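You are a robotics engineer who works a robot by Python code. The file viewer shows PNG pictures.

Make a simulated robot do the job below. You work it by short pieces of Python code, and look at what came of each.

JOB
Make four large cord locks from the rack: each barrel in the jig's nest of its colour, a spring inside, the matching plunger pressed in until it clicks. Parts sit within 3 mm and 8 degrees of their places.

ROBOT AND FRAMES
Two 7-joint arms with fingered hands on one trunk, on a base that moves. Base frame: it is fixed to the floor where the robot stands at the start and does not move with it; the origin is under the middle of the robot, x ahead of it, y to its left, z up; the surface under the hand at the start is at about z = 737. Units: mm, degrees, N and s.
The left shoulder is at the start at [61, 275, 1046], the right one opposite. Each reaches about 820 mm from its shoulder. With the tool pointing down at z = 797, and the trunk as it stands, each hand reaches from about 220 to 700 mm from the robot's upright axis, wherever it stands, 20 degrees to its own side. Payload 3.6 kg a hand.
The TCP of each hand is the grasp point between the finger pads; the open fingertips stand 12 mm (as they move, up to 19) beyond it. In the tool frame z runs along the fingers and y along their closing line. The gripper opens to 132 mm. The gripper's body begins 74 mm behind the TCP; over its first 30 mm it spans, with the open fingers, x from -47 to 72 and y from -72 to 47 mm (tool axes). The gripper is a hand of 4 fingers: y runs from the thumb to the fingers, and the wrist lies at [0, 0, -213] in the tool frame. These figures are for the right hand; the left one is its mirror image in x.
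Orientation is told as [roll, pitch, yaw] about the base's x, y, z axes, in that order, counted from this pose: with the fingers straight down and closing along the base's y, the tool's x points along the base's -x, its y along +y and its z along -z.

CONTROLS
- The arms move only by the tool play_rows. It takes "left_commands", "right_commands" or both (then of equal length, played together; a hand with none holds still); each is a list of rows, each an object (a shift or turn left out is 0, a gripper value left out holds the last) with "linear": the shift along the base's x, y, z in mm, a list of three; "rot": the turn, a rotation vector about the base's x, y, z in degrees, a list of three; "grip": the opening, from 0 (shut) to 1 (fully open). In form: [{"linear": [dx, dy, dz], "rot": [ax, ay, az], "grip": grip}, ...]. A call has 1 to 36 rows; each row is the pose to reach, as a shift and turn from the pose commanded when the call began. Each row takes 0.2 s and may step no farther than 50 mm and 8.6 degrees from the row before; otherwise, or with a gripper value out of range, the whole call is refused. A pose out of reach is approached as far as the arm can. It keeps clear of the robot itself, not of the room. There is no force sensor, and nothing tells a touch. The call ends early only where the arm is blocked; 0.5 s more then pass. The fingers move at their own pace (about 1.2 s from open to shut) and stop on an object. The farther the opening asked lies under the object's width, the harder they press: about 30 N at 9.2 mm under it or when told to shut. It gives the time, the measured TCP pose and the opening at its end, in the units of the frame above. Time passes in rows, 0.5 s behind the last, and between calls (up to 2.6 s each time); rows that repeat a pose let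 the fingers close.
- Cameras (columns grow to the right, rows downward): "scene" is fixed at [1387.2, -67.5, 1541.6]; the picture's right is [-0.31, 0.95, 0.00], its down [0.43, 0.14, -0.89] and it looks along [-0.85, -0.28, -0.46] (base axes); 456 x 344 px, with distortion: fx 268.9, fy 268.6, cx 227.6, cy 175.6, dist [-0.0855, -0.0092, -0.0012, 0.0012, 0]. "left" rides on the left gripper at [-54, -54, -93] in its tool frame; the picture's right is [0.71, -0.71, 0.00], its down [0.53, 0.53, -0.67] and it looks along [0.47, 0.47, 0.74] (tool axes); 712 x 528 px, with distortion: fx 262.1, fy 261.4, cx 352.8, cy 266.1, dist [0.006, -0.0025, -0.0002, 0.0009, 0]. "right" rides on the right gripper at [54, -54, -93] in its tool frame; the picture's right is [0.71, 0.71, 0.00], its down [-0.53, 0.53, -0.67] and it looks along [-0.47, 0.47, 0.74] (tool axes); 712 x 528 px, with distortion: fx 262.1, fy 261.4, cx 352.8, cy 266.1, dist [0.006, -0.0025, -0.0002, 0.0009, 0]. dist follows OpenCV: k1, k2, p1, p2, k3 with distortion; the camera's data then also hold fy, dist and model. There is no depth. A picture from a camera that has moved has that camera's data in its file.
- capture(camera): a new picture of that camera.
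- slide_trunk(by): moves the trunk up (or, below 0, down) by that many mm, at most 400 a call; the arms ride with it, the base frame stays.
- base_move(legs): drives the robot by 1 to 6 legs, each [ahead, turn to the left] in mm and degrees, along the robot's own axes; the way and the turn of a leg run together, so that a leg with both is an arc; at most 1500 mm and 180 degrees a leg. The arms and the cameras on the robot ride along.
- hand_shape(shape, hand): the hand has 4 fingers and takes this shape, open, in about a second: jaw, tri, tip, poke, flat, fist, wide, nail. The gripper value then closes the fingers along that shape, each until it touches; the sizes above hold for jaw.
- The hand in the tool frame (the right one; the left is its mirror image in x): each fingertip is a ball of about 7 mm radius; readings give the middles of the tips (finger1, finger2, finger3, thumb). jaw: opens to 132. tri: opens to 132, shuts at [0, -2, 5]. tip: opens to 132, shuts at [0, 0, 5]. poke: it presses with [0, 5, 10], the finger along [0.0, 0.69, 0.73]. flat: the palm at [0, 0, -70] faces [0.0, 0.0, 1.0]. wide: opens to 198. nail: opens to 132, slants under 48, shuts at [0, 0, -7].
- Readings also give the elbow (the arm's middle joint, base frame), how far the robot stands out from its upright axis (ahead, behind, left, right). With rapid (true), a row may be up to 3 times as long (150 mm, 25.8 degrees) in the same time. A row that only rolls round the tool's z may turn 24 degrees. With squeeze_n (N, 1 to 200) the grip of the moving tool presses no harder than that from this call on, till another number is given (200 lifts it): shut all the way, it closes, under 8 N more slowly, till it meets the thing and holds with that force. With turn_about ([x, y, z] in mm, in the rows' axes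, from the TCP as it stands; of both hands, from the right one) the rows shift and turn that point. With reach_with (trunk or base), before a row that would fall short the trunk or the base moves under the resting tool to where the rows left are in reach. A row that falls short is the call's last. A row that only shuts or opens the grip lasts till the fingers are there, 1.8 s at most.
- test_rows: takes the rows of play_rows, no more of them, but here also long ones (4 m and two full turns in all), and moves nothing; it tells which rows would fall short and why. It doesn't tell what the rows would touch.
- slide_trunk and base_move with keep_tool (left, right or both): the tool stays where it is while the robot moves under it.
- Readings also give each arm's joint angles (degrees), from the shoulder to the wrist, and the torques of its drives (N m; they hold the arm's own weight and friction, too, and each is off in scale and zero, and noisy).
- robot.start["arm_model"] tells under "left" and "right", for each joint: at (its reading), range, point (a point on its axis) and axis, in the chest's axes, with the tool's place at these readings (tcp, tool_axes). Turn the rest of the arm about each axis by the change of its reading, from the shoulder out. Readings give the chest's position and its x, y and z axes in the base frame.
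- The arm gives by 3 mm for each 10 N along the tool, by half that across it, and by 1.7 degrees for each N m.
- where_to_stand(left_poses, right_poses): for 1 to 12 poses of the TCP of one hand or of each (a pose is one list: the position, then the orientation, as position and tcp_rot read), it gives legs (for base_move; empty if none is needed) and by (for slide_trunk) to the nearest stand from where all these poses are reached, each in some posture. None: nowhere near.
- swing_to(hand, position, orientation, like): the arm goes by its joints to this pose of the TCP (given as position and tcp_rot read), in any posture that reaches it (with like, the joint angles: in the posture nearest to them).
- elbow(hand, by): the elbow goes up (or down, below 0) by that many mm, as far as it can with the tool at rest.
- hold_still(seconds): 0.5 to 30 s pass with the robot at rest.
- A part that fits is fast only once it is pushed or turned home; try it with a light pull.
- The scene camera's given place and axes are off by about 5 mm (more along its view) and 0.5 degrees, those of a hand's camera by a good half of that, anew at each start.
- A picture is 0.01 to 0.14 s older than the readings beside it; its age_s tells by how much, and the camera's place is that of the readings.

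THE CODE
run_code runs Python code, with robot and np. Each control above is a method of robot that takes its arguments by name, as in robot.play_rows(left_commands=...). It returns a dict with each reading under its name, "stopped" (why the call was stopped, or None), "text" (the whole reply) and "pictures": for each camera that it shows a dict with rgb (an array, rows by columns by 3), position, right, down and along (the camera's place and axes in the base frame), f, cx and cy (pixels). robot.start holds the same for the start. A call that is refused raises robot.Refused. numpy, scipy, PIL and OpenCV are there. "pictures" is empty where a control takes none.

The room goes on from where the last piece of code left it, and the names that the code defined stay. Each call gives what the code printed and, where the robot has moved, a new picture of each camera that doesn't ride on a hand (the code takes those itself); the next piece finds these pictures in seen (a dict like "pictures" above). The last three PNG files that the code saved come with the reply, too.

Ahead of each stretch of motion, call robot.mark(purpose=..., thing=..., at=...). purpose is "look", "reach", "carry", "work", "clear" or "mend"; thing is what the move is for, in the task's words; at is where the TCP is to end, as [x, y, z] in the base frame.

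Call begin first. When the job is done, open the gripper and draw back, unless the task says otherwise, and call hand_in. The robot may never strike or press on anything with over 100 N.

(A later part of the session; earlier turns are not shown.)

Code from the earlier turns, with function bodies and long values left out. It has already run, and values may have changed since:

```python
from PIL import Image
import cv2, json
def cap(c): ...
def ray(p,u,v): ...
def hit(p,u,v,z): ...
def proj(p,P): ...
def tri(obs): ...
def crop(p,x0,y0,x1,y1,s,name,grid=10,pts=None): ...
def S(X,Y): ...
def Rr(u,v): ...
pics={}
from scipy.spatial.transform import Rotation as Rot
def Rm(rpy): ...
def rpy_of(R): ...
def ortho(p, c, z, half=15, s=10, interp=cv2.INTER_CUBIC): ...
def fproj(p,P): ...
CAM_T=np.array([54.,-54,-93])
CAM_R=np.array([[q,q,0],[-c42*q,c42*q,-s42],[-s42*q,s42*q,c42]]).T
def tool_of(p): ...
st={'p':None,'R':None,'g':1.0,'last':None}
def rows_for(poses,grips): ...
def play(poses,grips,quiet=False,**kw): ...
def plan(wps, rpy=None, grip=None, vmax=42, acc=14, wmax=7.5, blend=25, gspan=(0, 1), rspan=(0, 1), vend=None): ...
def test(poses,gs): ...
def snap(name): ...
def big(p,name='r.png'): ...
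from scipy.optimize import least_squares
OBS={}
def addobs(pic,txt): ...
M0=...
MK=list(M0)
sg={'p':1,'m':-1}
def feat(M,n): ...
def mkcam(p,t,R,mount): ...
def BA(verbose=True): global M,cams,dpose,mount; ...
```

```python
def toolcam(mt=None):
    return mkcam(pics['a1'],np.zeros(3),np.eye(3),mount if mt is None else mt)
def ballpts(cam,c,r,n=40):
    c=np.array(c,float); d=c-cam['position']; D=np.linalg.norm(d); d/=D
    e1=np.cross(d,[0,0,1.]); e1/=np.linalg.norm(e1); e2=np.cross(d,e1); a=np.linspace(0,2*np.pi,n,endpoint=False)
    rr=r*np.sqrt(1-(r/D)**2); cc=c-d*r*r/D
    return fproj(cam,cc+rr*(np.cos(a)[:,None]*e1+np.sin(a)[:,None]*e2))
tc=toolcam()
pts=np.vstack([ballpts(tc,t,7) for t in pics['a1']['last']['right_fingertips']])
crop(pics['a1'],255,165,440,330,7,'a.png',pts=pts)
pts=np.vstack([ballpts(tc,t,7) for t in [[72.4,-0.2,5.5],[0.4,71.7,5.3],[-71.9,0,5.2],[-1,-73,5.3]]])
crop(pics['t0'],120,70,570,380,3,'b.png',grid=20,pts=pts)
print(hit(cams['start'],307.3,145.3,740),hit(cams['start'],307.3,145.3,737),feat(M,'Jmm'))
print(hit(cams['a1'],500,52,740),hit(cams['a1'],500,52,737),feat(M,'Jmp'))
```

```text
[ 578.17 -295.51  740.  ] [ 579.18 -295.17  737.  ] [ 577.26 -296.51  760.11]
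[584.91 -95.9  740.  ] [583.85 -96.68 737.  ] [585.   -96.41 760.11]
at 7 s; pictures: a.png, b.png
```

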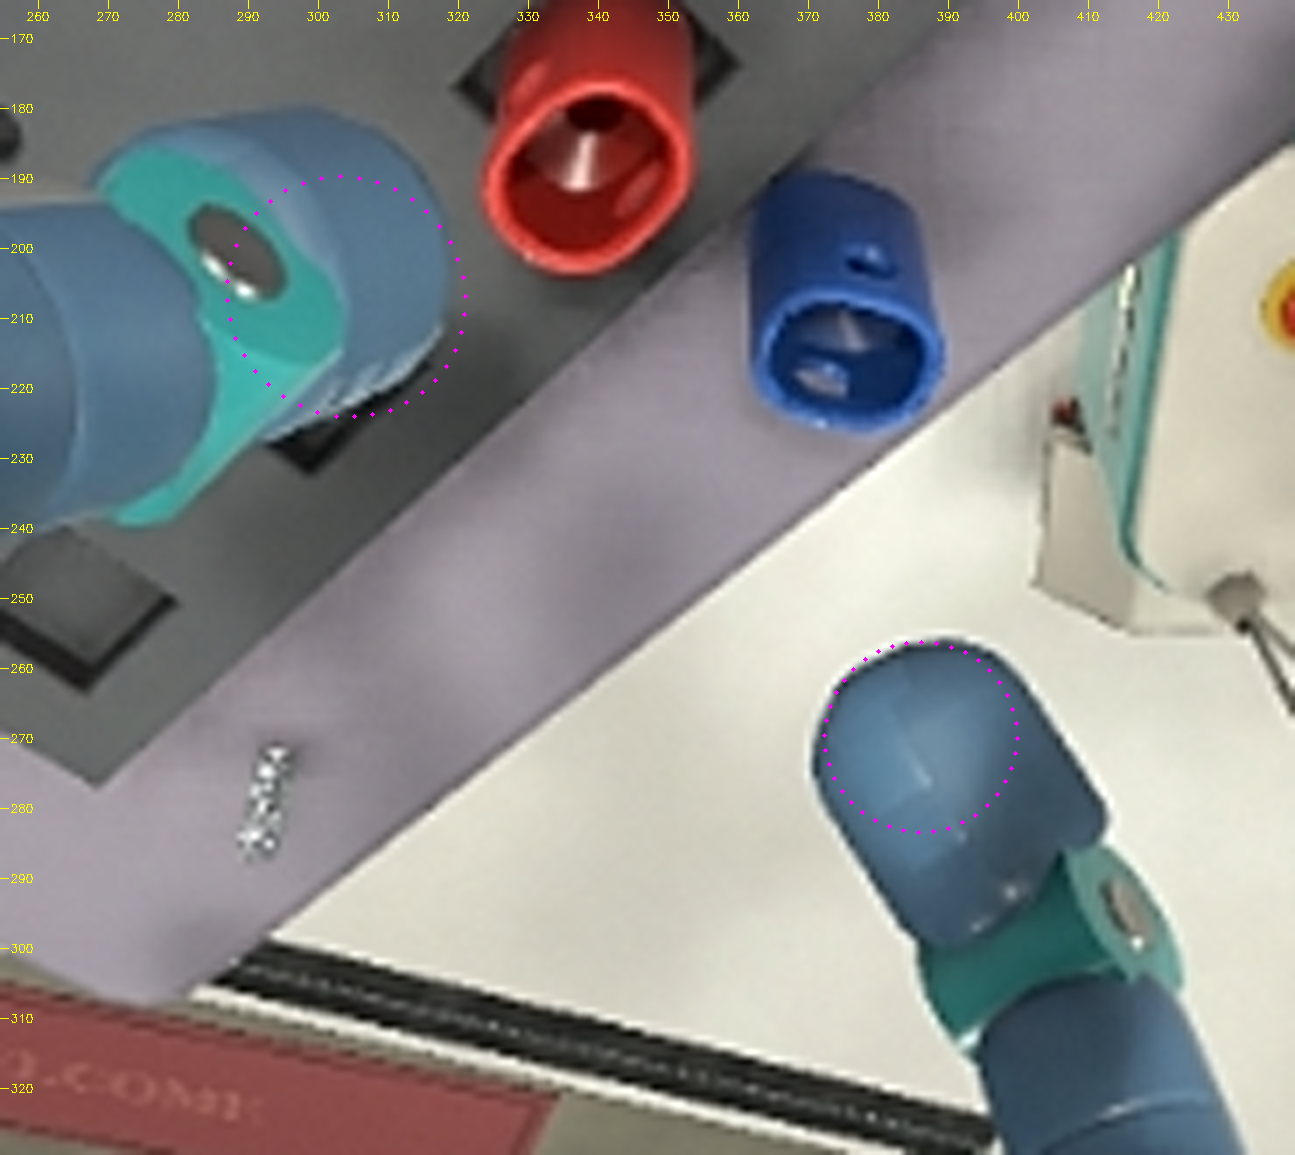

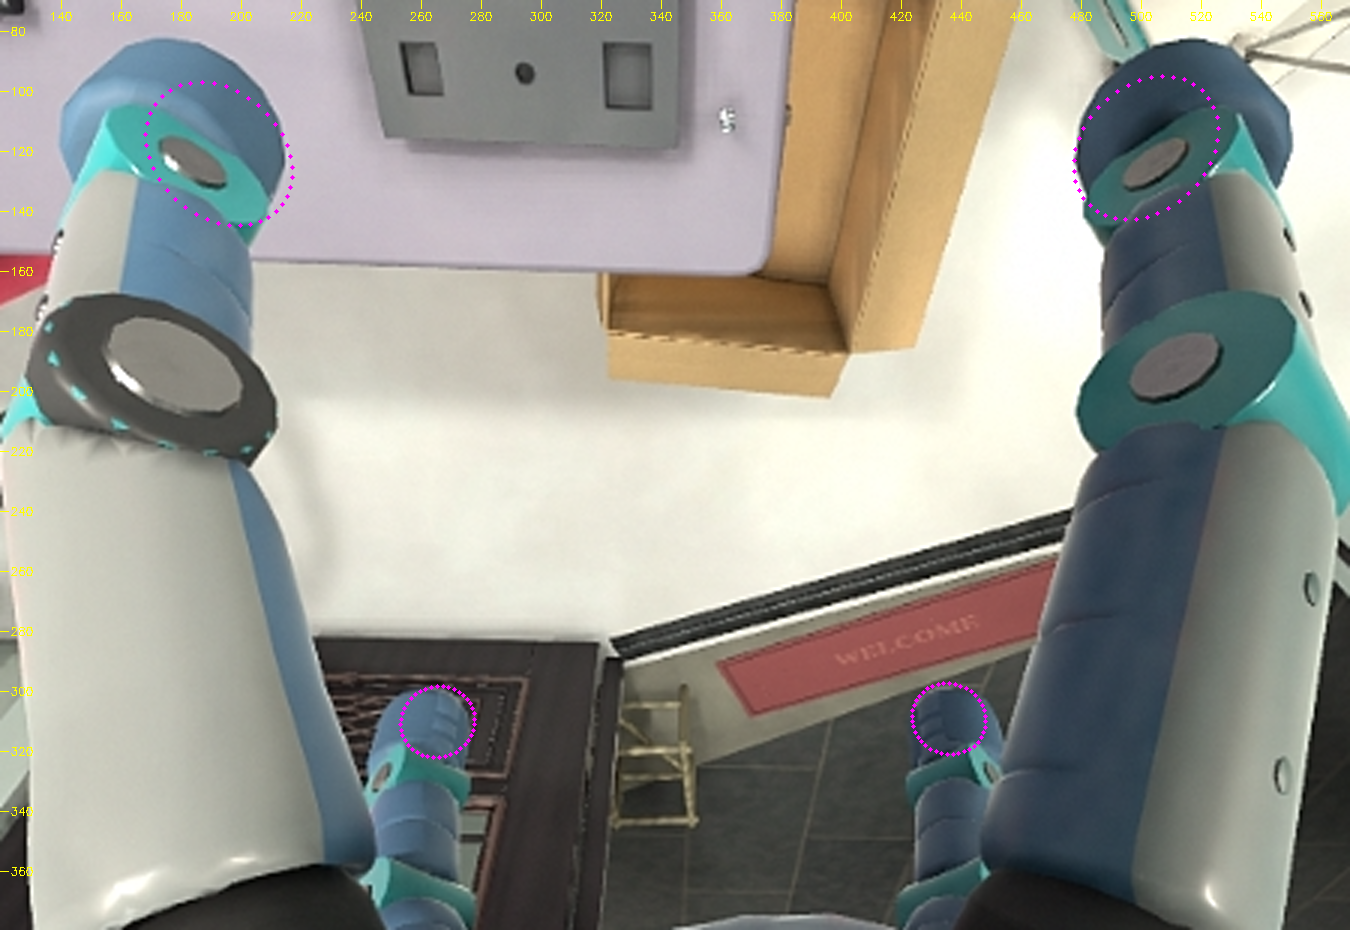

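```python
PRI={'zr':(749,0.5)}
def BA(verbose=True):
    global M,mount,cams,dpose
    names=list(OBS); T={k:tool_of(pics[k]) for k in names}
    def unpack(x):
        M=dict(zip(MK,map(float,x[:len(MK)]))); mt=x[len(MK):len(MK)+6]; dp=x[len(MK)+6:].reshape(-1,6)
        cs={k:mkcam(pics[k],T[k][0]+d[:3],Rot.from_rotvec(d[3:],degrees=True).as_matrix()@T[k][1],mt) for k,d in zip(names,dp)}
        return M,mt,dp,cs
    def res(x):
        M,mt,dp,cs=unpack(x); out=[mt[:3]/2.0,mt[3:]/0.3,[(M[k]-v[0])/v[1] for k,v in PRI.items()]]
        for k,d in zip(names,dp):
            f=2.5 if k=='start' else 1
            out+= [d[:3]/(0.4*f),d[3:]/0.08]
            P=np.array([feat(M,o[0]) for o in OBS[k]]); out.append(((fproj(cs[k],P)-np.array([o[1:] for o in OBS[k]]))/0.4).ravel())
        return np.concatenate(out)
    x0=np.r_[[M0[k] for k in MK],np.zeros(6+6*len(names))]
    s=least_squares(res,x0,loss='soft_l1',f_scale=2)
    M,mount,dp,cams=unpack(s.x); dpose=dict(zip(names,dp)); sd=np.sqrt(np.diag(np.linalg.pinv(s.jac.T@s.jac)))
    if verbose:
        print({k:round(v,2) for k,v in M.items()}); print('mount',mount,'sd',sd[len(MK):len(MK)+6])
        for k in names:
            e=fproj(cams[k],np.array([feat(M,o[0]) for o in OBS[k]]))-np.array([o[1:] for o in OBS[k]])
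            print(k,'dpose',dpose[k],'rms',np.sqrt((e**2).mean()).round(2),[(o[0],x.round(1)) for o,x in zip(OBS[k],e) if abs(x).max()>0.9])
BA()
def C(k):
    if k in cams: return cams[k]
    return mkcam(pics[k],*tool_of(pics[k]),mount)
for nm,a,b in [('baR',(425.6,284.3),(338.4,190)),('baB',(440.2,272),(375.7,215.8)),('plY',(403,247.8),(467,86.3))]:
    print(nm,tri([(C('start'),*a),(C('a1'),*b)]))
print(feat(M,'B1'))
def gridim(t,half,s,step=5):
    t=t.copy(); n=t.shape[0]
    for d in np.arange(-half//step*step,half+1,step):
        X=int(round((n-1)/2+d*s))
        for e in np.arange(-half//step*step,half+1,step):
            Y=int(round((n-1)/2+e*s)); cv2.drawMarker(t,(X,Y),(255,255,255) if d==0 and e==0 else (255,255,0),cv2.MARKER_CROSS,7,1)
    return t
tl=[]
for c,z in [(hit(C('a1'),338.4,190,774),774),(hit(C('a1'),375.7,215.8,767),767),(hit(C('a1'),467,86.3,756),756)]:
    print(c); tl.append(gridim(ortho(C('a1'),c,z,15,16),15,16))
Image.fromarray(np.hstack(tl)).save('a.png')
```

```text
{'xr': 648.07, 'yr': 37.32, 'tr': -2.03, 'zr': 749.13, 'pr': 48.19, 'aB': -40.15, 'aP': 40.07, 'wBa': 18.75, 'wBb': 22.31, 'wPa': 14.51, 'wPb': 17.71, 'A0': -60.29, 'A1': 59.89, 'Bh': 96.31, 'xj': 620.72, 'yj': -198.09, 'tj': -2.21, 'zj': 757.57, 'pj': 48.05, 'wNa': 18.45, 'wNb': 21.74, 'JA0': -39.59, 'JA1': 26.0, 'JB': 100.18}
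mount [-0.62  1.68  2.29 -0.52 -0.13 -0.04] sd [0.95 0.95 0.85 0.12 0.12 0.16]
t1 dpose [ 0.04  0.05  0.02  0.   -0.01  0.03] rms 0.24 []
a1 dpose [-0.06 -0.05 -0.17 -0.01  0.04  0.03] rms 0.25 []
start dpose [ 0.09  0.03  0.46 -0.   -0.01 -0.06] rms 0.38 [('B3pp', array([-2.2,  0.9])), ('Kpm', array([-1.3,  0.7]))]
baR (array([606.93,  14.88, 771.24]), [array([-0.1, -0. ]), array([-0. ,  0.2])])
baB (array([572.37,  14.4 , 763.77]), [array([0.1, 0. ]), array([ 0. , -0.2])])
plY (array([589.76, -72.47, 753.4 ]), [array([-0.1, -0. ]), array([-0. ,  0.3])])
[607.09  14.67 749.13]
[607.83  13.67 774.  ]
[573.86  13.3  767.  ]
[590.81 -72.17 756.  ]
at 7 s; pictures: a.png
```

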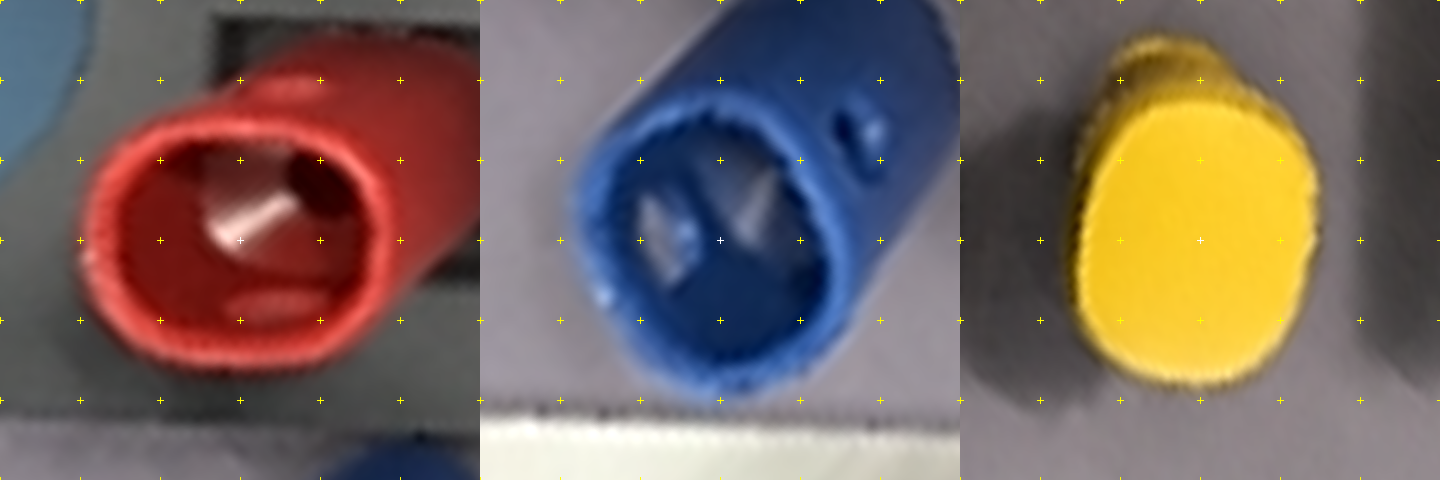

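```python
from scipy.optimize import minimize
from scipy.ndimage import map_coordinates, gaussian_filter
def rrect(A,B,r,n=72):
    # rounded rectangle, long half axis A (local x), short B; points and normals
    a=np.linspace(0,2*np.pi,n,endpoint=False)+np.pi/n
    e=r  # superellipse exponent
    x=A*np.sign(np.cos(a))*np.abs(np.cos(a))**(2/e); y=B*np.sign(np.sin(a))*np.abs(np.sin(a))**(2/e)
    N=np.stack([np.sign(x)*np.abs(x/A)**(e-1)/A,np.sign(y)*np.abs(y/B)**(e-1)/B],-1); N/=np.linalg.norm(N,axis=1)[:,None]
    return np.stack([x,y],-1),N
def place(P2,c,th,Rt=None):
    cs,sn=np.cos(np.radians(th)),np.sin(np.radians(th))
    Q=np.c_[P2@np.array([[cs,sn],[-sn,cs]]),np.zeros(len(P2))]
    if Rt is not None: Q=Q@Rt.T
    return Q+np.array(c)
def samp(im,uv): return map_coordinates(im,[uv[:,1],uv[:,0]],order=3,mode='nearest',prefilter=False)
from scipy.ndimage import spline_filter
CH={'R':(1,.25,.25),'B':(.25,.5,1),'G':(.3,1,.3),'Y':(.7,.7,.1)}
def lum(cam,col): return spline_filter(gaussian_filter(cam['rgb'].astype(float)@np.array(CH[col]),0.4))
BAR=dict(A=9.7,B=7.9,e=2.5,w=1.6)
def fit_rim(cam,col,c,th,free='xyt',shape=None,mask=None,Rt=None):
    im=lum(cam,col); sh=dict(shape or BAR)
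    base=dict(x=c[0],y=c[1],z=c[2],t=th,**sh); sc=dict(x=1,y=1,z=1,t=8,A=.5,B=.5,e=.4,w=.4)
    def get(v):
        d=dict(base)
        for k,x in zip(free,v): d[k]+=x*sc[k]
        return d
    def cost(v):
        d=get(v); P,N=rrect(d['A'],d['B'],d['e']); cc=(d['x'],d['y'],d['z']); h=0.45
        f=lambda o: samp(im,fproj(cam,place(P+N*o,cc,d['t'],Rt)))
        gi=f(-d['w']+h)-f(-d['w']-h); go=f(-h)-f(h)
        s=np.sign(gi)*np.sqrt(np.abs(gi)+4)+0.7*np.sqrt(np.abs(go)+4)
        if mask is not None: s=s*mask(fproj(cam,place(P,cc,d['t'],Rt)))
        return -s.mean()
    best=min((minimize(cost,np.random.RandomState(i).randn(len(free))*0.5*(i>0),method='Nelder-Mead',options=dict(xatol=.01,fatol=1e-4,initial_simplex=None if False else np.vstack([np.zeros(len(free)),np.eye(len(free))*.5])+np.random.RandomState(i).randn(len(free))*0.5*(i>0))) for i in range(6)),key=lambda s:s.fun)
    d=get(best.x); d['score']=-best.fun; return {k:round(float(v),2) for k,v in d.items()}
def rim_pts(cam,d,Rt=None):
    P,N=rrect(d['A'],d['B'],d['e'],40); cc=(d['x'],d['y'],d['z'])
    return np.vstack([fproj(cam,place(P,cc,d['t'],Rt)),fproj(cam,place(P-N*d['w'],cc,d['t'],Rt))])
dR=fit_rim(C('a1'),'R',(606.9,14.9,771.2),88,'xytABew'); print(dR)
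dB=fit_rim(C('a1'),'B',(572.4,14.4,763.8),30,'xytABew'); print(dB)
crop(pics['a1'],315,165,400,235,14,'a.png',pts=np.vstack([rim_pts(C('a1'),dR),rim_pts(C('a1'),dB)]))
```

```text
{'x': 606.94, 'y': 14.72, 'z': 771.2, 't': 87.61, 'A': 9.71, 'B': 7.99, 'e': 2.43, 'w': 1.56, 'score': 17.36}
{'x': 572.25, 'y': 14.61, 'z': 763.8, 't': 26.99, 'A': 9.67, 'B': 7.75, 'e': 2.43, 'w': 1.6, 'score': 14.62}
at 7 s; pictures: a.png
```

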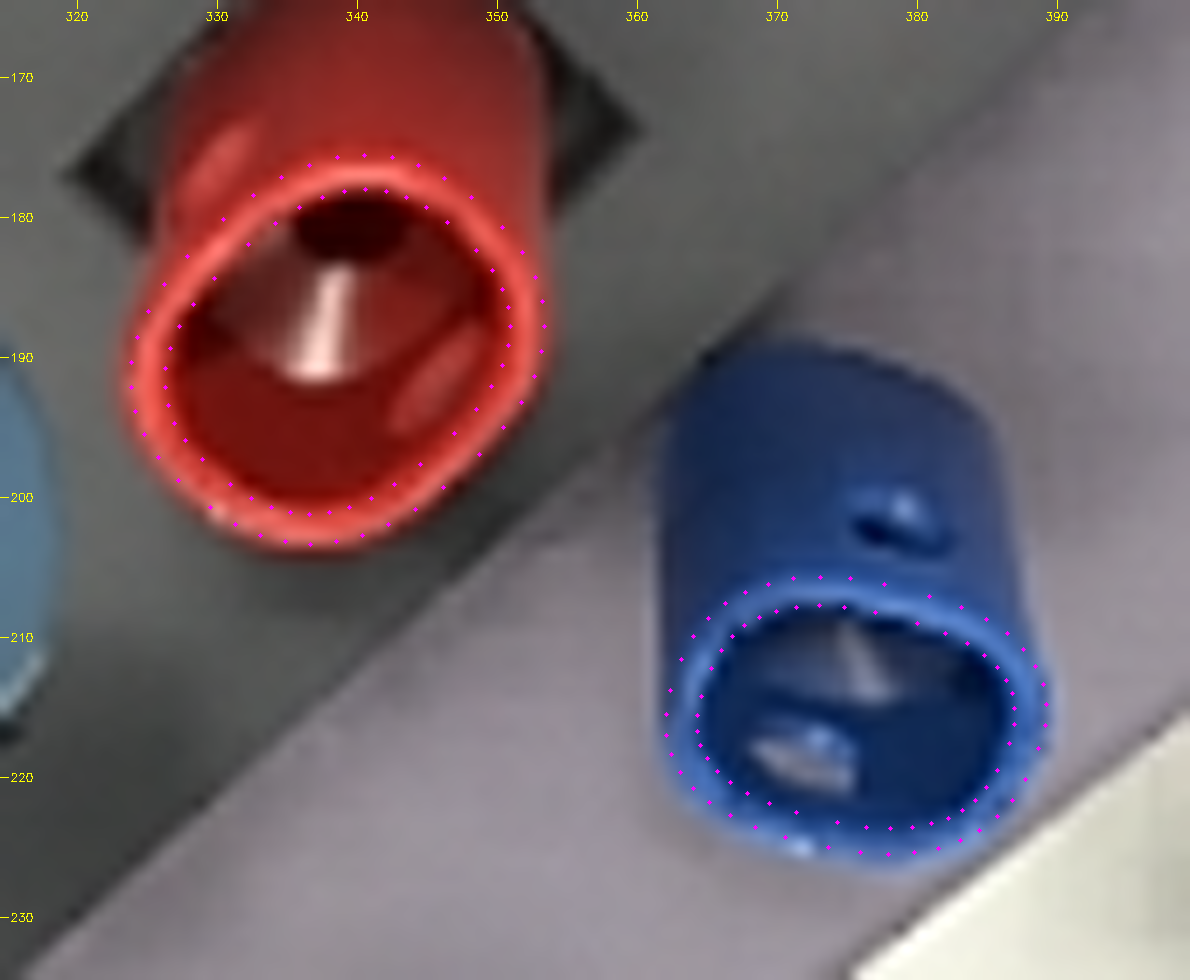

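```python
def rebase(k,rot=True):
    t,R=C(k)['tool']; st['p']=t.copy()
    if rot: st['R']=R.copy()
rebase('a1')
robot.mark(purpose="reach",thing="blue barrel",at=[572.3,14.6,764])
ps,gs=plan([[572.3,14.6,790]],[0,0,27],grip=30/132)
r=play(ps,gs)
p=snap('a2'); big(p)
print(fit_rim(C('a2'),'B',(572.3,14.6,763.8),27,'xyt'),fit_rim(C('a2'),'B',(572.3,14.6,763.8),27,'xyzt'))
print(fit_rim(C('a2'),'R',(606.9,14.7,771.2),88,'xyt'))
```

```text
t 9.5 n 11 stopped None | cmd [572.3  14.6 790. ] [-0.  0. 27.] | read [572.2, 15.0, 792.1] [0.1, 0.2, 26.9] w 29.6
   tips [[90.9, 0.3, -4.8], [0.4, 21.0, 5.1], [-95.3, 0.4, -9.0], [-0.3, -22.3, 4.5]] q [66.1, 81.7, -64.5, 116.4, 89.9, -81.0, -22.4] tq [9.01, 6.33, 5.72, 0.4, 0.11, -0.12, -0.05]
    ["right joints allow a turn about the tool's z of: [190.0, -150.0]"]
a2 tool from cam [571.17  16.   790.45] [ 0.12  0.07 26.87]
{'x': 571.17, 'y': 15.21, 'z': 763.8, 't': 19.8, 'A': 9.7, 'B': 7.9, 'e': 2.5, 'w': 1.6, 'score': 17.25} {'x': 570.54, 'y': 13.75, 'z': 766.96, 't': 25.45, 'A': 9.7, 'B': 7.9, 'e': 2.5, 'w': 1.6, 'score': 17.47}
{'x': 606.63, 'y': 15.43, 'z': 771.2, 't': 85.09, 'A': 9.7, 'B': 7.9, 'e': 2.5, 'w': 1.6, 'score': 9.83}
at 9 s; pictures: scene, r.png
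```

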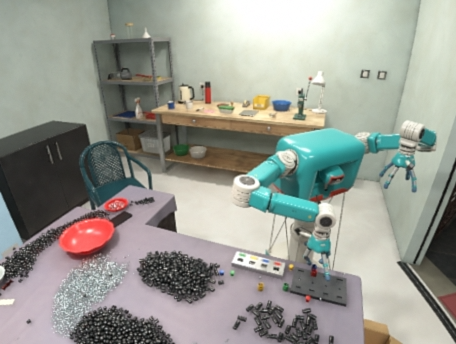

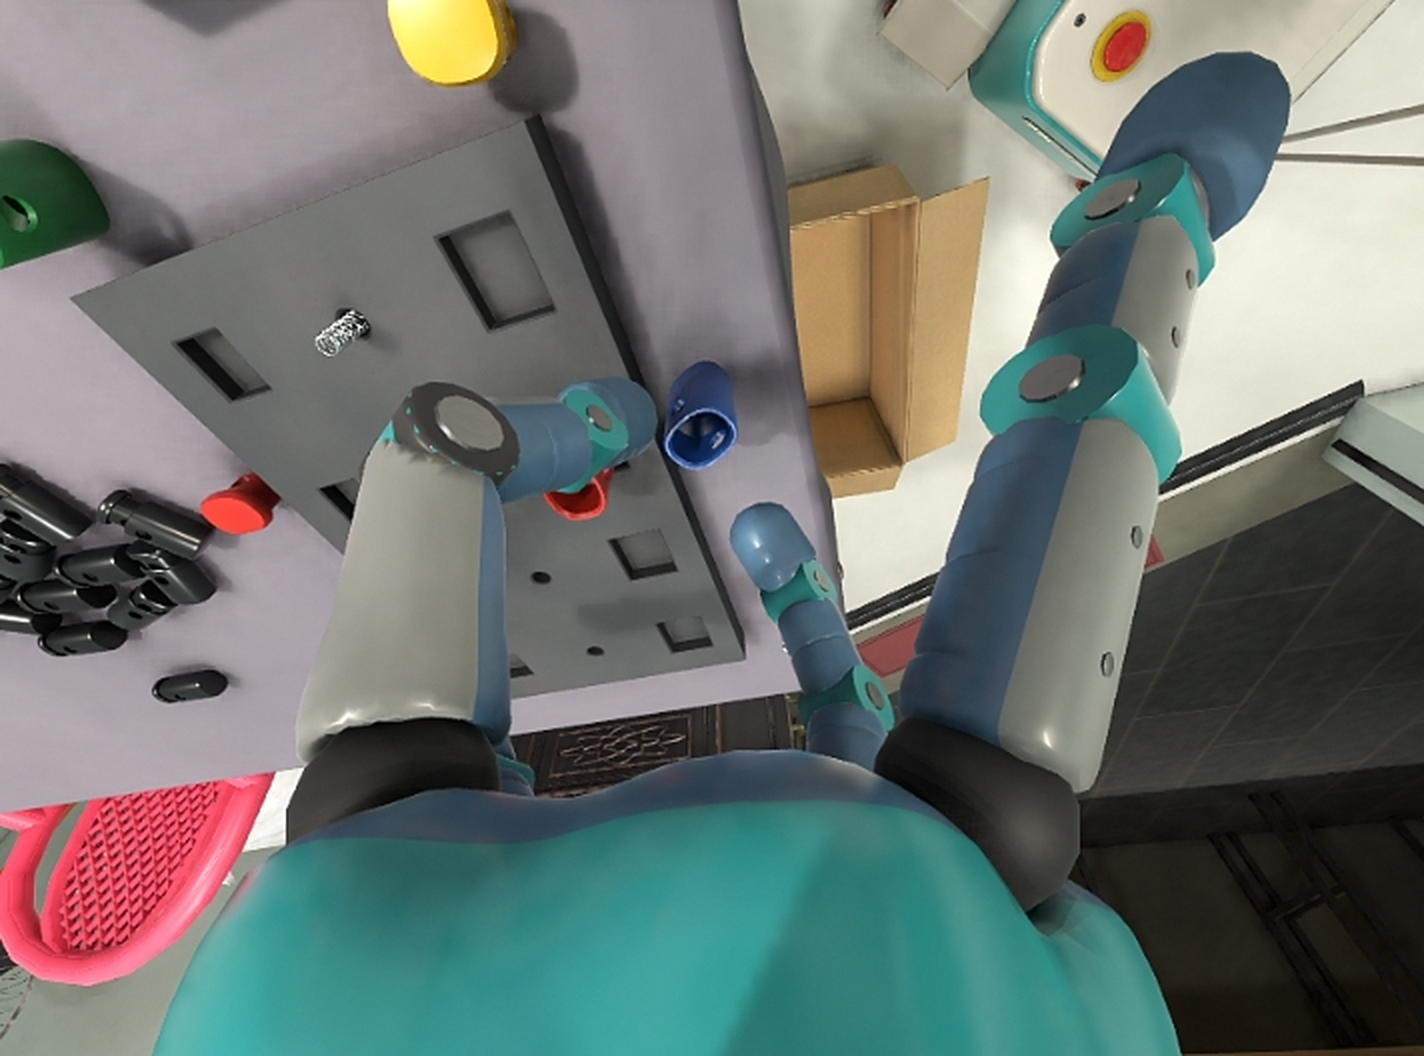

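```python
names=[f'{r_}{i}{c}' for r_ in 'BP' for i in range(4) for c in ('pp','pm','mp','mm')]+['S0','S1','S2','S3','Kpp','Kpm','Kmp','Kmm']
def predicted(k,names):
    uv=fproj(C(k),np.array([feat(M,n) for n in names])); return {n:u for n,u in zip(names,uv)}
pp=predicted('a2',names)
crop(pics['a2'],30,50,290,210,6,'a.png',pts=list(pp.values()))
crop(pics['a2'],250,240,390,350,9,'b.png',pts=list(pp.values()))
print({k:v.round(1).tolist() for k,v in pp.items()})
d=fit_rim(C('a2'),'B',(572.3,14.6,763.8),27,'xytABew'); print(d)
crop(pics['a2'],320,170,385,245,14,'c.png',pts=rim_pts(C('a2'),d))
```

```text
{'B0pp': [242.8, 165.3], 'B0pm': [215.4, 117.6], 'B0mp': [276.7, 154.7], 'B0mm': [252.7, 104.1], 'B1pp': [285.4, 239.3], 'B1pm': [267.9, 209.0], 'B1mp': [313.5, 232.4], 'B1mm': [298.4, 200.6], 'B2pp': [314.2, 289.4], 'B2pm': [302.1, 268.4], 'B2mp': [338.2, 284.5], 'B2mm': [327.8, 262.7], 'B3pp': [335.0, 325.6], 'B3pm': [326.1, 310.2], 'B3mp': [356.0, 321.9], 'B3mm': [348.4, 306.0], 'P0pp': [115.1, 200.6], 'P0pm': [84.9, 170.3], 'P0mp': [136.5, 193.9], 'P0mm': [107.5, 162.3], 'P1pp': [177.5, 263.0], 'P1pm': [157.3, 242.9], 'P1mp': [195.9, 258.4], 'P1mm': [176.7, 237.6], 'P2pp': [220.9, 306.5], 'P2pm': [206.5, 292.1], 'P2mp': [237.0, 303.1], 'P2mm': [223.5, 288.4], 'P3pp': [252.9, 338.5], 'P3pm': [242.1, 327.8], 'P3mp': [267.2, 336.0], 'P3mm': [257.1, 325.0], 'S0': [175.6, 161.0], 'S1': [231.7, 236.7], 'S2': [269.5, 287.6], 'S3': [296.7, 324.3], 'Kpp': [249.5, 348.9], 'Kpm': [35.1, 147.7], 'Kmp': [371.8, 328.2], 'Kmm': [259.9, 59.2]}
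{'x': 571.22, 'y': 15.76, 'z': 763.8, 't': 27.19, 'A': 9.64, 'B': 7.8, 'e': 2.54, 'w': 1.0, 'score': 20.59}
at 9 s; pictures: a.png, b.png, c.png
```

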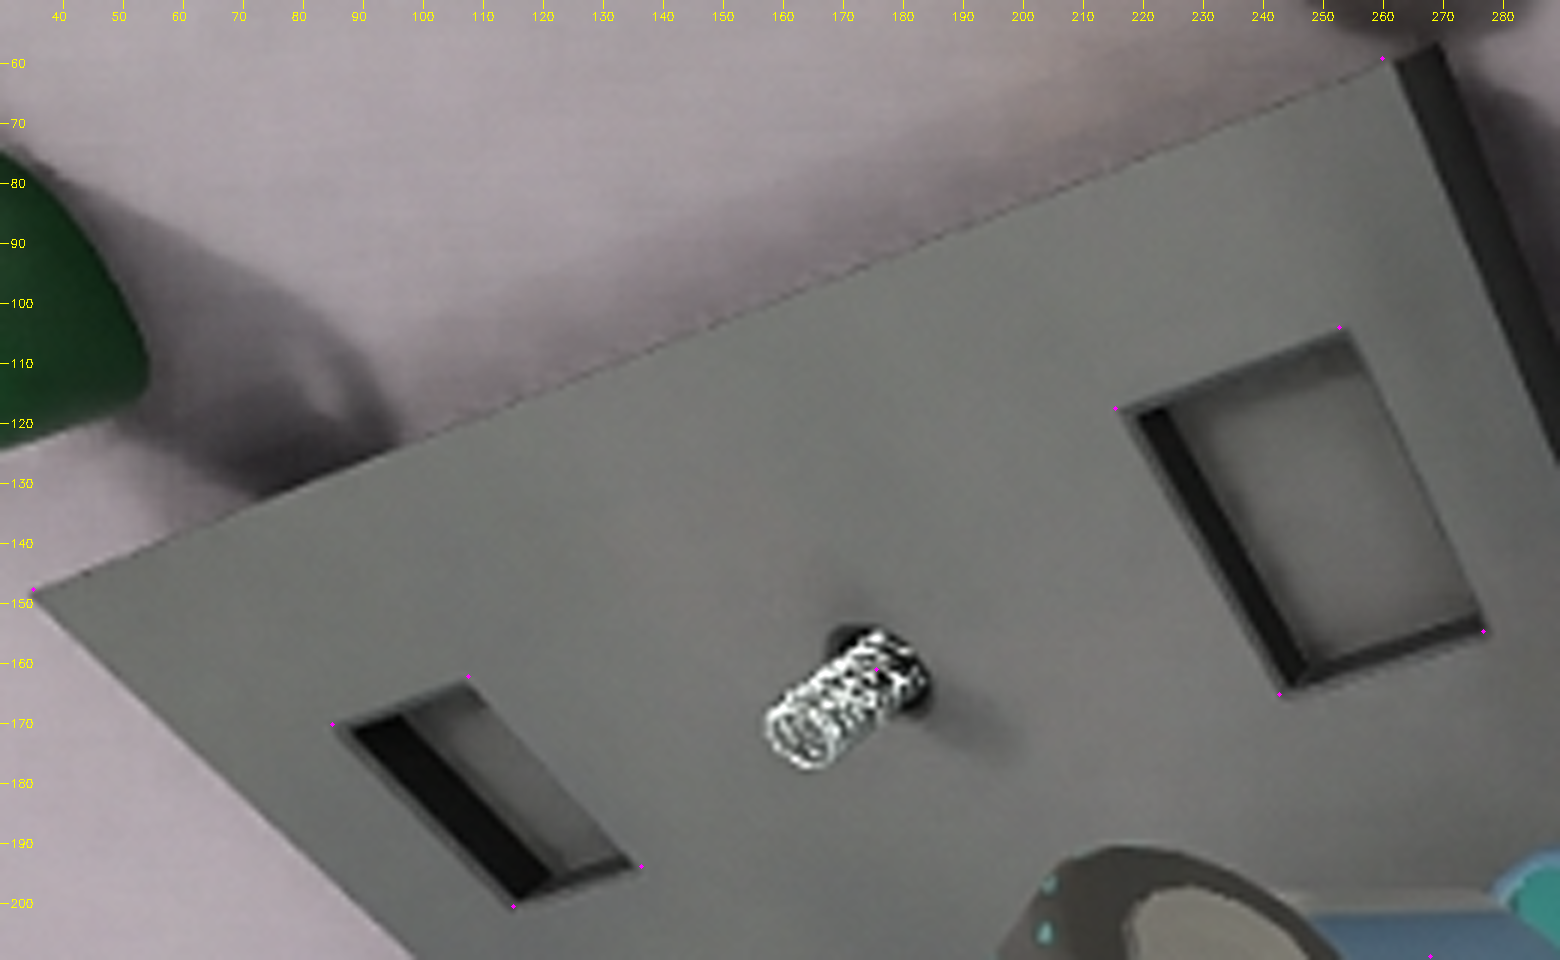

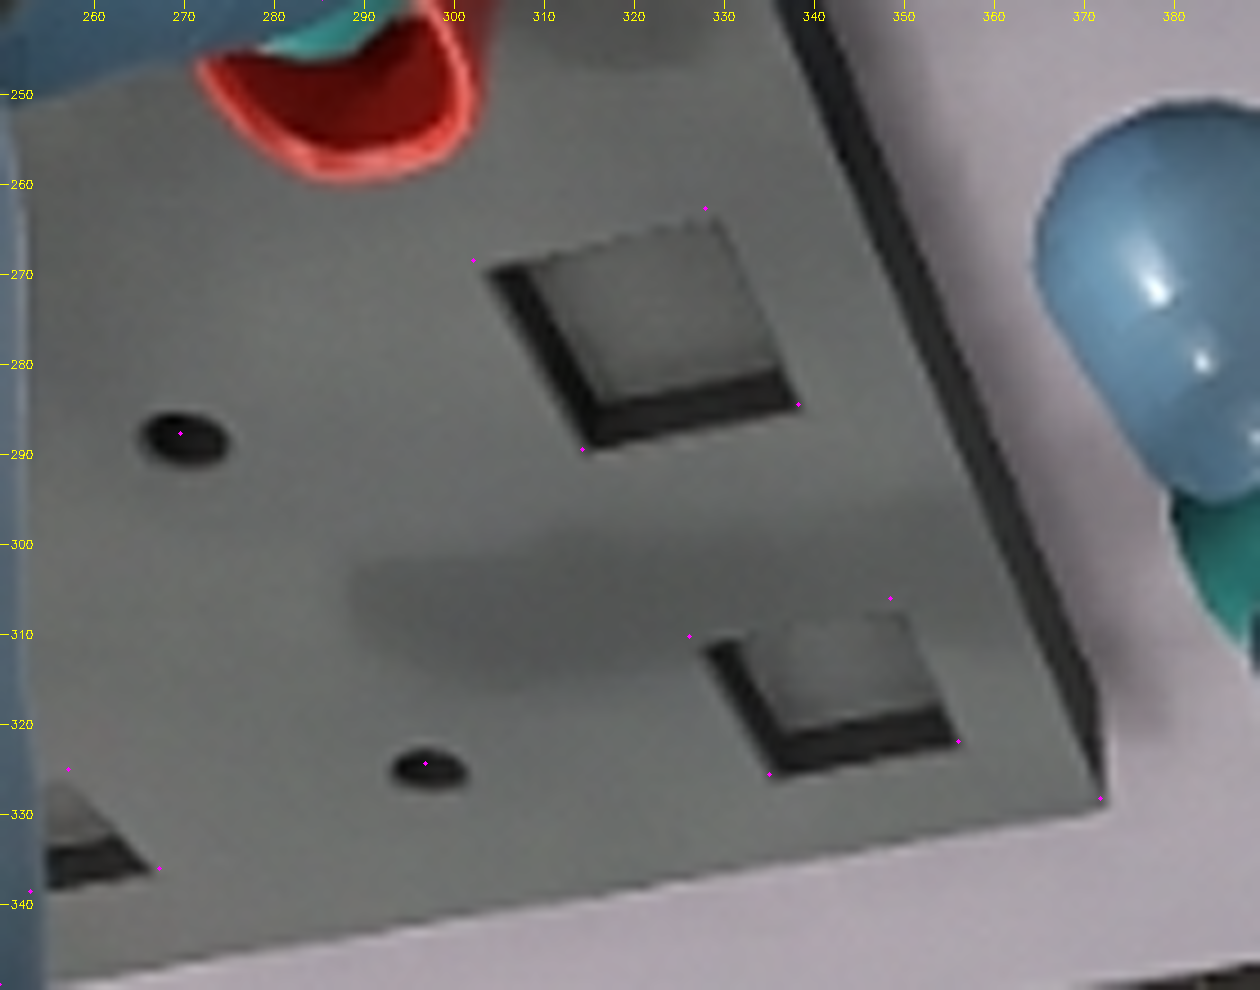

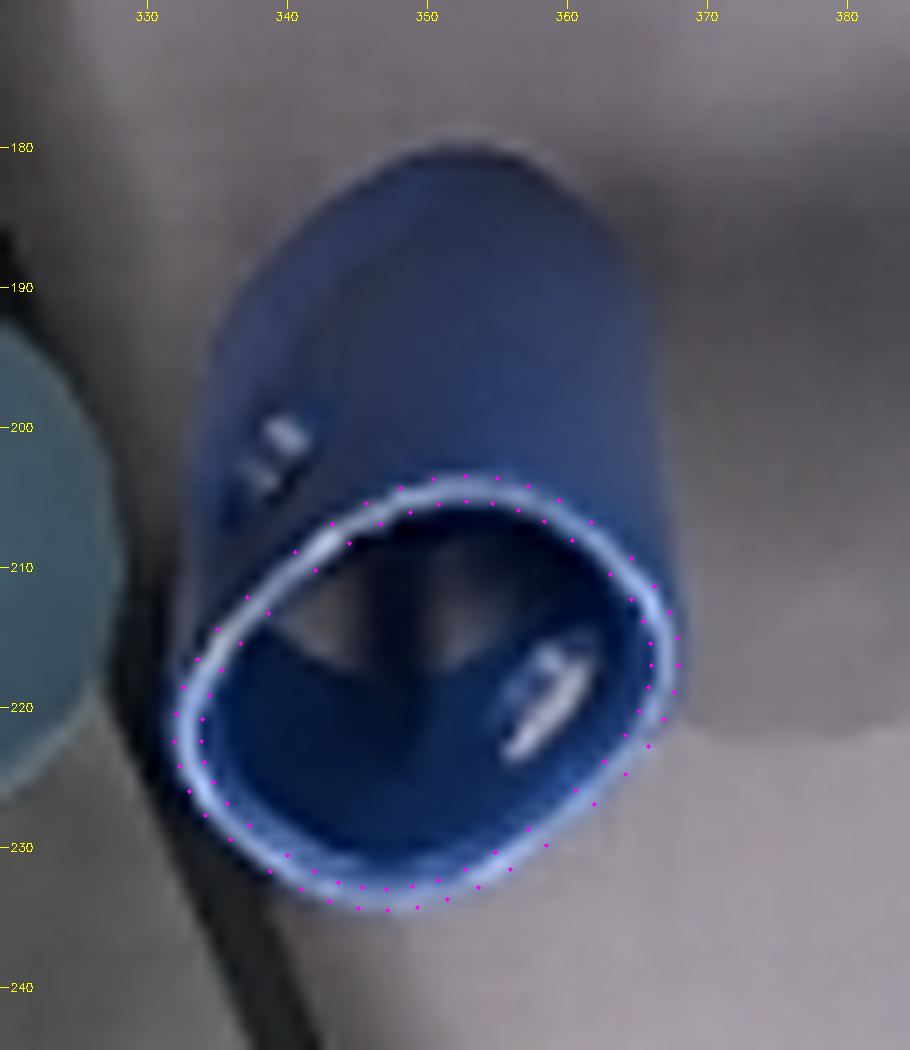

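```python
addobs('a2','''Kpm 34.2 148.2;Kmm 261.5 59.7;B0pm 215.7 117.8;B0mm 254.3 104.2;B0mp 278 155.2;B0pp 243.7 166.2;P0pm 84.8 170.4;P0mm 107.7 162.4;P0mp 136.3 194.2;P0pp 114.8 201.3;S0 176 161.3
S2 270 288.3;S3 297.2 325;B2pm 302.8 269.4;B2mm 329 263.6;B2mp 339 285.3;B2pp 314.6 290.4;B3pm 327 311.3;B3mm 349.6 307.2;B3mp 356.6 322.6;B3pp 335.4 326.4;Kmp 372.7 329.3''')
BA()
BAR=dict(A=9.65,B=7.8,e=2.5,w=1.05)
for k in ('a1','a2'):
    print(k,fit_rim(C(k),'B',(572,15,763.8),27,'xyt'),C(k)['tool'][0],rpy_of(C(k)['tool'][1]))
print(fit_rim(C('a1'),'R',(607,15,771.2),88,'xyt'))
```

```text
{'xr': 647.8, 'yr': 37.84, 'tr': -2.04, 'zr': 749.15, 'pr': 48.14, 'aB': -40.09, 'aP': 40.0, 'wBa': 18.86, 'wBb': 22.28, 'wPa': 14.49, 'wPb': 17.67, 'A0': -60.19, 'A1': 59.87, 'Bh': 96.11, 'xj': 620.61, 'yj': -197.34, 'tj': -2.19, 'zj': 757.46, 'pj': 48.01, 'wNa': 18.43, 'wNb': 21.72, 'JA0': -39.61, 'JA1': 25.96, 'JB': 100.12}
mount [-1.29  1.83  2.9  -0.55 -0.11 -0.08] sd [0.65 0.61 0.75 0.08 0.09 0.15]
t1 dpose [-0.07 -0.    0.05 -0.    0.    0.01] rms 0.23 []
a1 dpose [-0.09 -0.01  0.18  0.02  0.02  0.01] rms 0.26 []
start dpose [-0.18  0.42  0.55  0.01  0.   -0.06] rms 0.39 [('B3pp', array([-2.2,  0.9])), ('Kpm', array([-1.2,  0.8]))]
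a2 dpose [ 0.19 -0.05 -0.48 -0.    0.    0.05] rms 0.19 []
a1 {'x': 571.45, 'y': 15.34, 'z': 763.8, 't': 18.52, 'A': 9.65, 'B': 7.8, 'e': 2.5, 'w': 1.05, 'score': 12.34} [602.51   8.22 836.65] [-0.26  0.05 87.88]
a2 {'x': 571.59, 'y': 15.54, 'z': 763.8, 't': 27.35, 'A': 9.65, 'B': 7.8, 'e': 2.5, 'w': 1.05, 'score': 20.54} [571.36  15.95 789.97] [ 0.12  0.08 26.92]
{'x': 606.67, 'y': 15.37, 'z': 771.2, 't': 87.72, 'A': 9.65, 'B': 7.8, 'e': 2.5, 'w': 1.05, 'score': 15.87}
at 9 s; pictures: none, as the robot has not moved
```

```python
rebase('a2',rot=False)
robot.mark(purpose="reach",thing="blue barrel",at=[571.6,15.5,764.3])
ps,gs=plan([[571.6,15.5,764.3]],[0,0,27.3],grip=26/132,acc=7)
ps.append(ps[-1]); gs.append(0.0)
r=play(ps,gs,squeeze_n=12)
p=snap('a3')
crop(p,290,180,420,310,8,'a.png')
```

```text
t 12.1 n 5 stopped None | cmd [571.6  15.5 764.3] [ 0.   0.  27.3] | read [573.4, 14.2, 767.1] [0.3, 0.2, 27.4] w 13.1
   tips [[87.7, 0.4, -1.6], [-0.8, 12.6, 5.0], [-88.0, -0.4, -1.7], [-0.6, -11.2, 4.0]] q [63.6, 80.3, -65.7, 115.5, 86.9, -78.6, -22.9] tq [8.9, 5.86, 5.77, 0.51, 0.03, -0.07, -0.01]
    ["right joints allow a turn about the tool's z of: [190.0, -150.0]"]
a3 tool from cam [573.34  15.27 764.05] [ 0.11  0.17 27.5 ]
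at 12 s; pictures: scene, a.png
```

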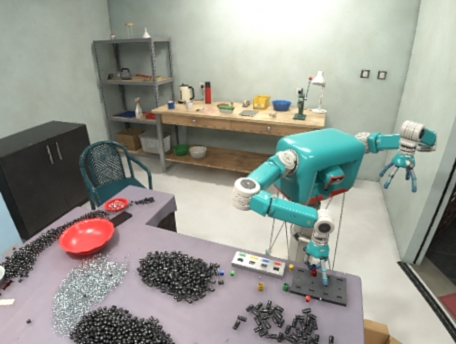

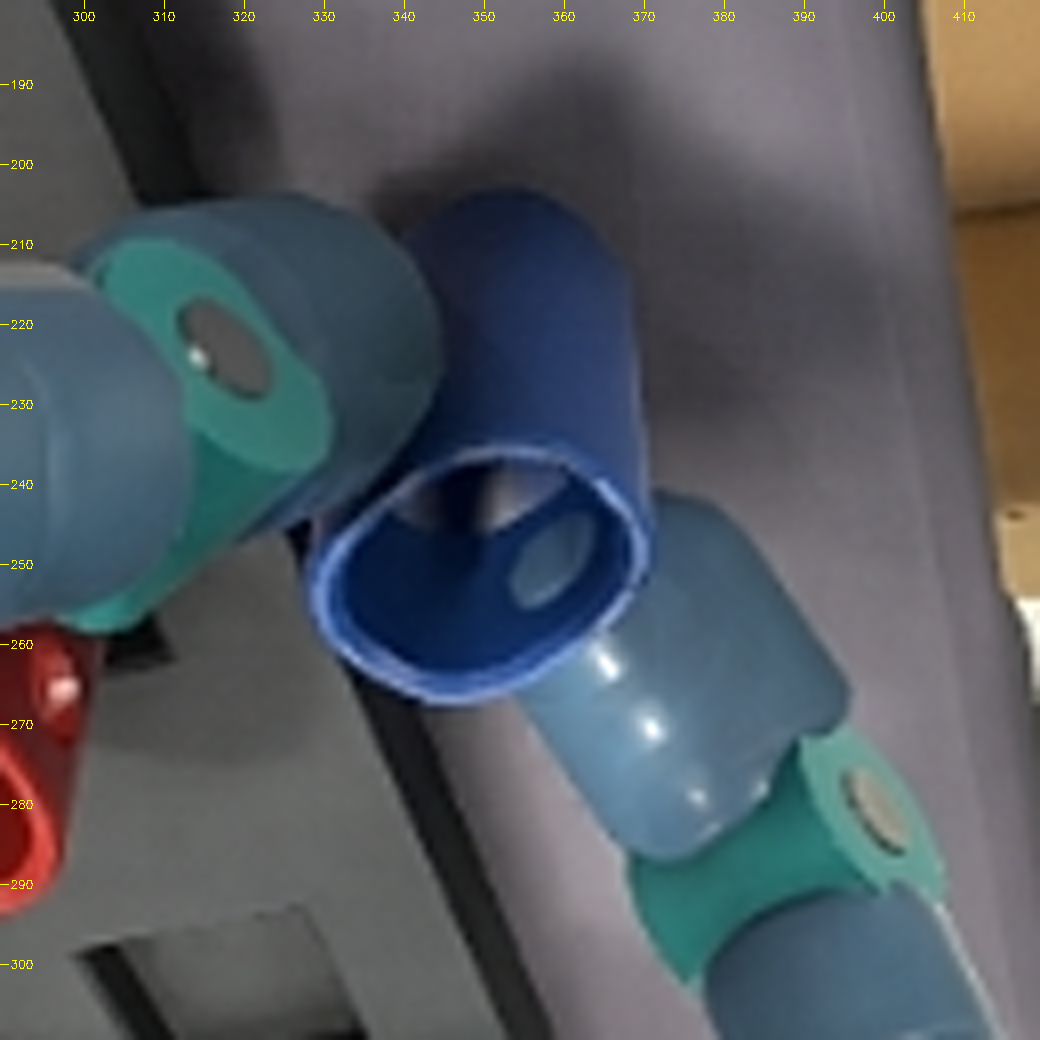

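```python
cam=C('a3'); d=fit_rim(cam,'B',(572,15.5,763.8),27,'xyt'); print(d)
t,R=cam['tool']; print('in tool',R.T@(np.array([d['x'],d['y'],d['z']])-t))
N2=feat(M,'N2'); print(N2)
robot.mark(purpose="carry",thing="blue barrel",at=[621.5,-173.4,772])
ps,gs=plan([[571.6,15.5,812],[N2[0],N2[1],812],[N2[0],N2[1],795]],[0,0,87.8],blend=[25,14],rspan=(0.2,0.9),acc=11,vend=8)
print(len(ps))
r=play(ps,gs)
p=snap('b1'); big(p)
crop(p,290,160,420,290,8,'a.png')
```

```text
{'x': 573.79, 'y': 15.1, 'z': 763.8, 't': 26.38, 'A': 9.65, 'B': 7.8, 'e': 2.5, 'w': 1.05, 'score': 17.29}
in tool [-0.33 -0.36  0.24]
[ 621.53 -173.35  757.46]
15
t 15.6 n 15 stopped None | cmd [ 621.53 -173.35  795.  ] [ 0.   0.  87.8] | read [621.6, -173.9, 797.6] [0.5, -0.2, 87.8] w 13.4
   tips [[75.6, 0.0, 4.8], [-0.8, 12.6, 5.0], [-78.1, 0.8, 3.2], [0.5, -12.2, 5.0]] q [50.3, 114.1, -66.6, 117.9, 102.3, -62.7, -115.9] tq [3.32, 7.82, 4.95, -0.8, -0.09, 0.02, 0.04]
    ["right joints allow a turn about the tool's z of: [280.0, -50.0]"]
b1 tool from cam [ 623.66 -173.76  794.2 ] [ 0.38 -0.15 87.75]
at 16 s; pictures: scene, r.png, a.png
```

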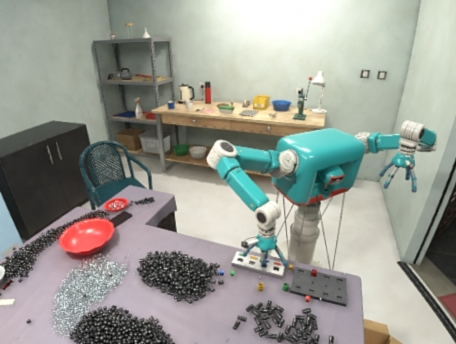

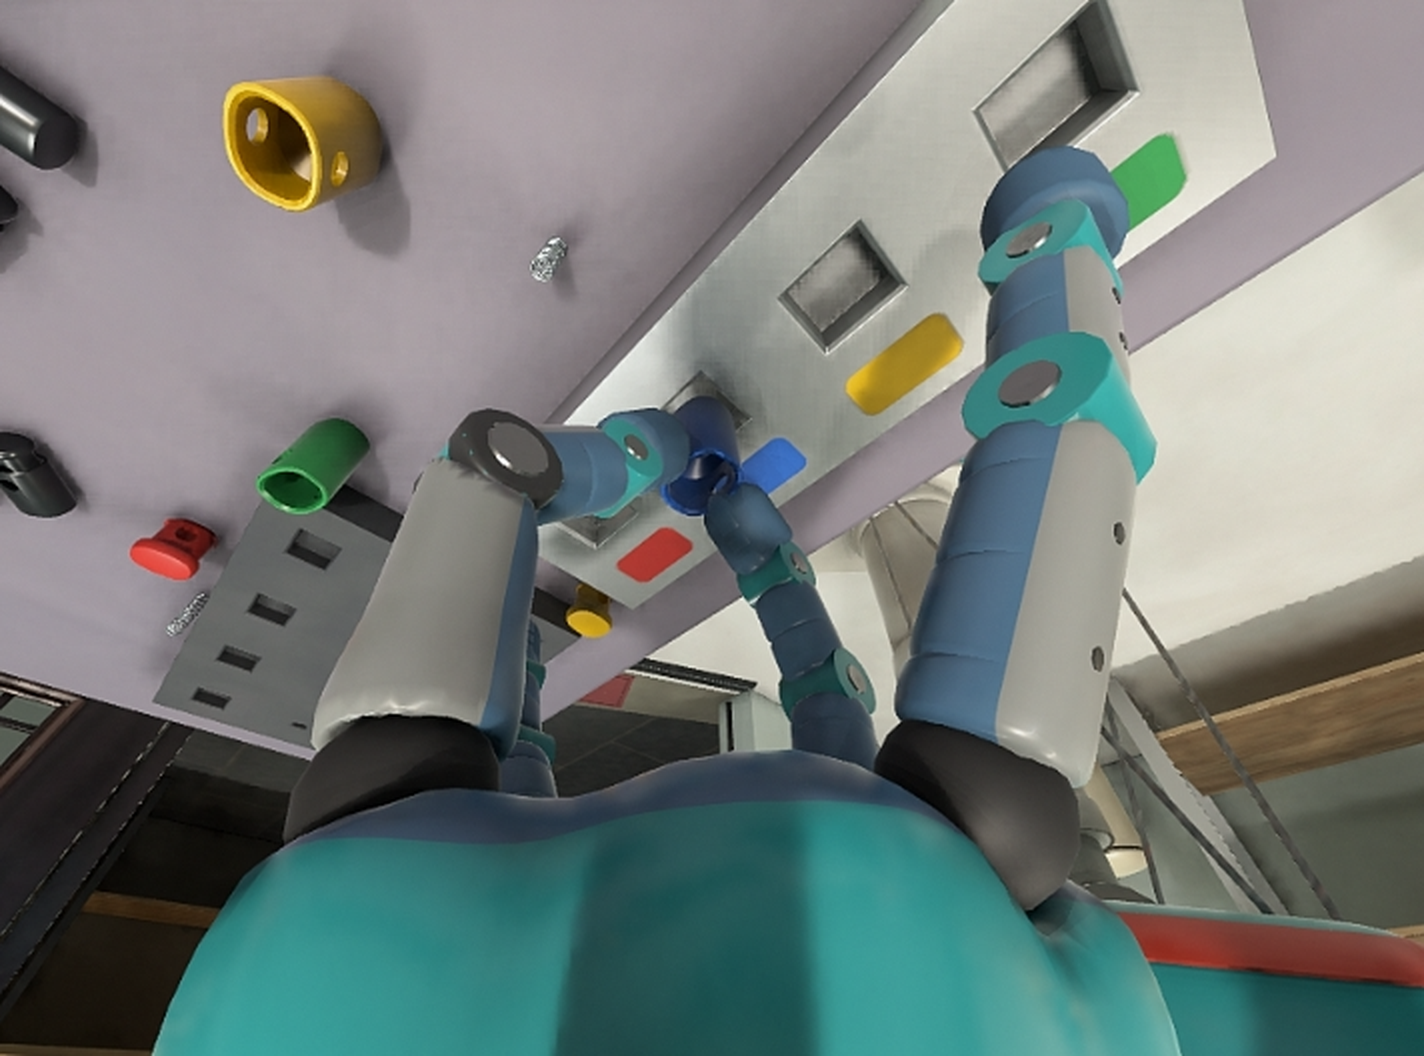

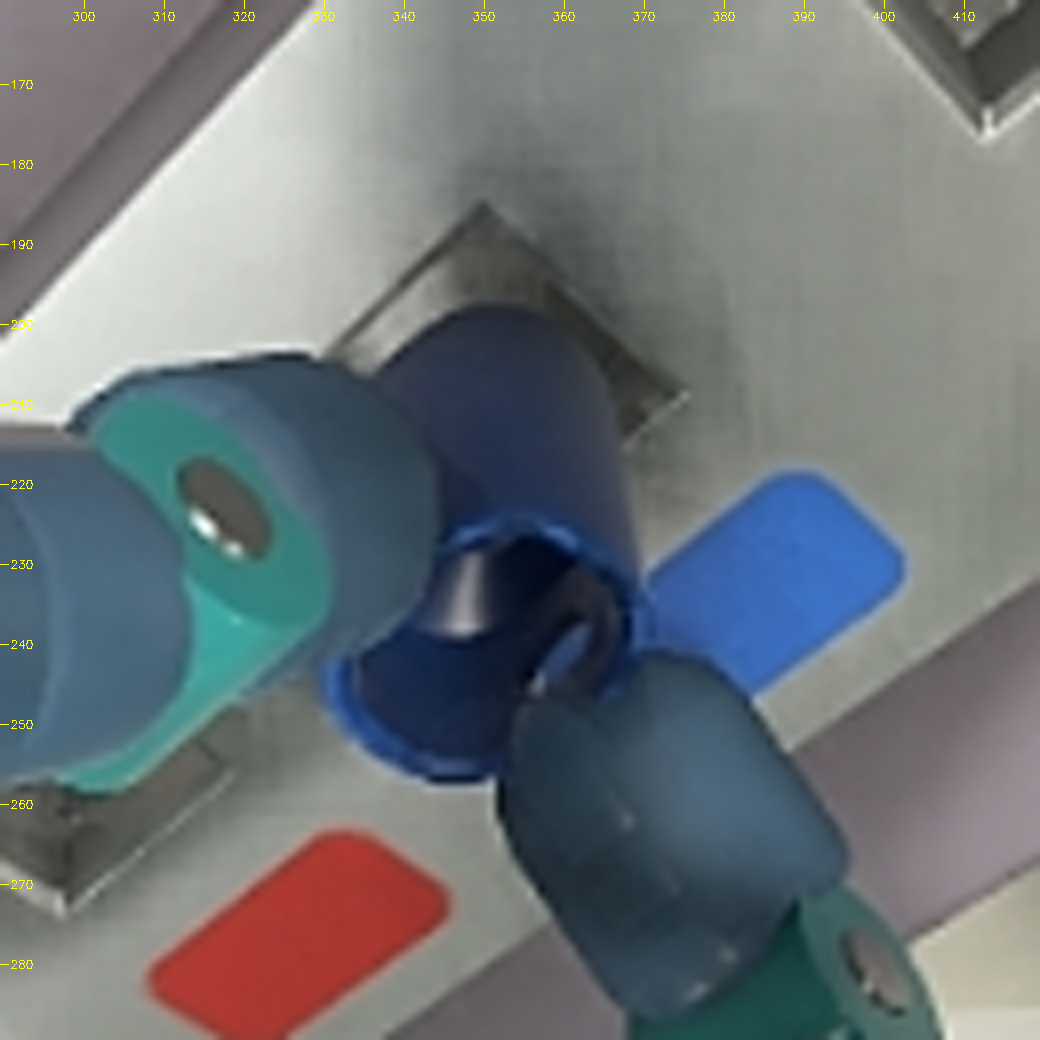

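```python
jn=[f'N{i}{c}' for i in range(4) for c in ('pp','pm','mp','mm')]+['Jpp','Jpm','Jmp','Jmm']
pp=predicted('b1',jn); print({k:v.round(1).tolist() for k,v in pp.items()})
crop(pics['b1'],380,0,650,190,5,'a.png',pts=list(pp.values()))
crop(pics['b1'],262,175,392,315,9,'b.png',pts=list(pp.values()))
crop(pics['b1'],322,180,385,265,14,'c.png',grid=5)
```

```text
{'N0pp': [495.0, 57.7], 'N0pm': [557.0, 0.1], 'N0mp': [514.9, 97.8], 'N0mm': [573.4, 49.6], 'N1pp': [395.2, 150.7], 'N1pm': [435.2, 113.4], 'N1mp': [418.3, 177.5], 'N1mm': [457.4, 145.2], 'N2pp': [327.2, 214.1], 'N2pm': [355.1, 188.1], 'N2mp': [350.8, 233.2], 'N2mm': [378.7, 210.2], 'N3pp': [277.8, 260.2], 'N3pm': [298.4, 241.0], 'N3mp': [300.8, 274.5], 'N3mm': [321.8, 257.2], 'Jpp': [240.4, 260.8], 'Jpm': [602.3, -119.9], 'Jmp': [319.0, 305.7], 'Jmm': [644.4, 79.7]}
at 16 s; pictures: a.png, b.png, c.png
```

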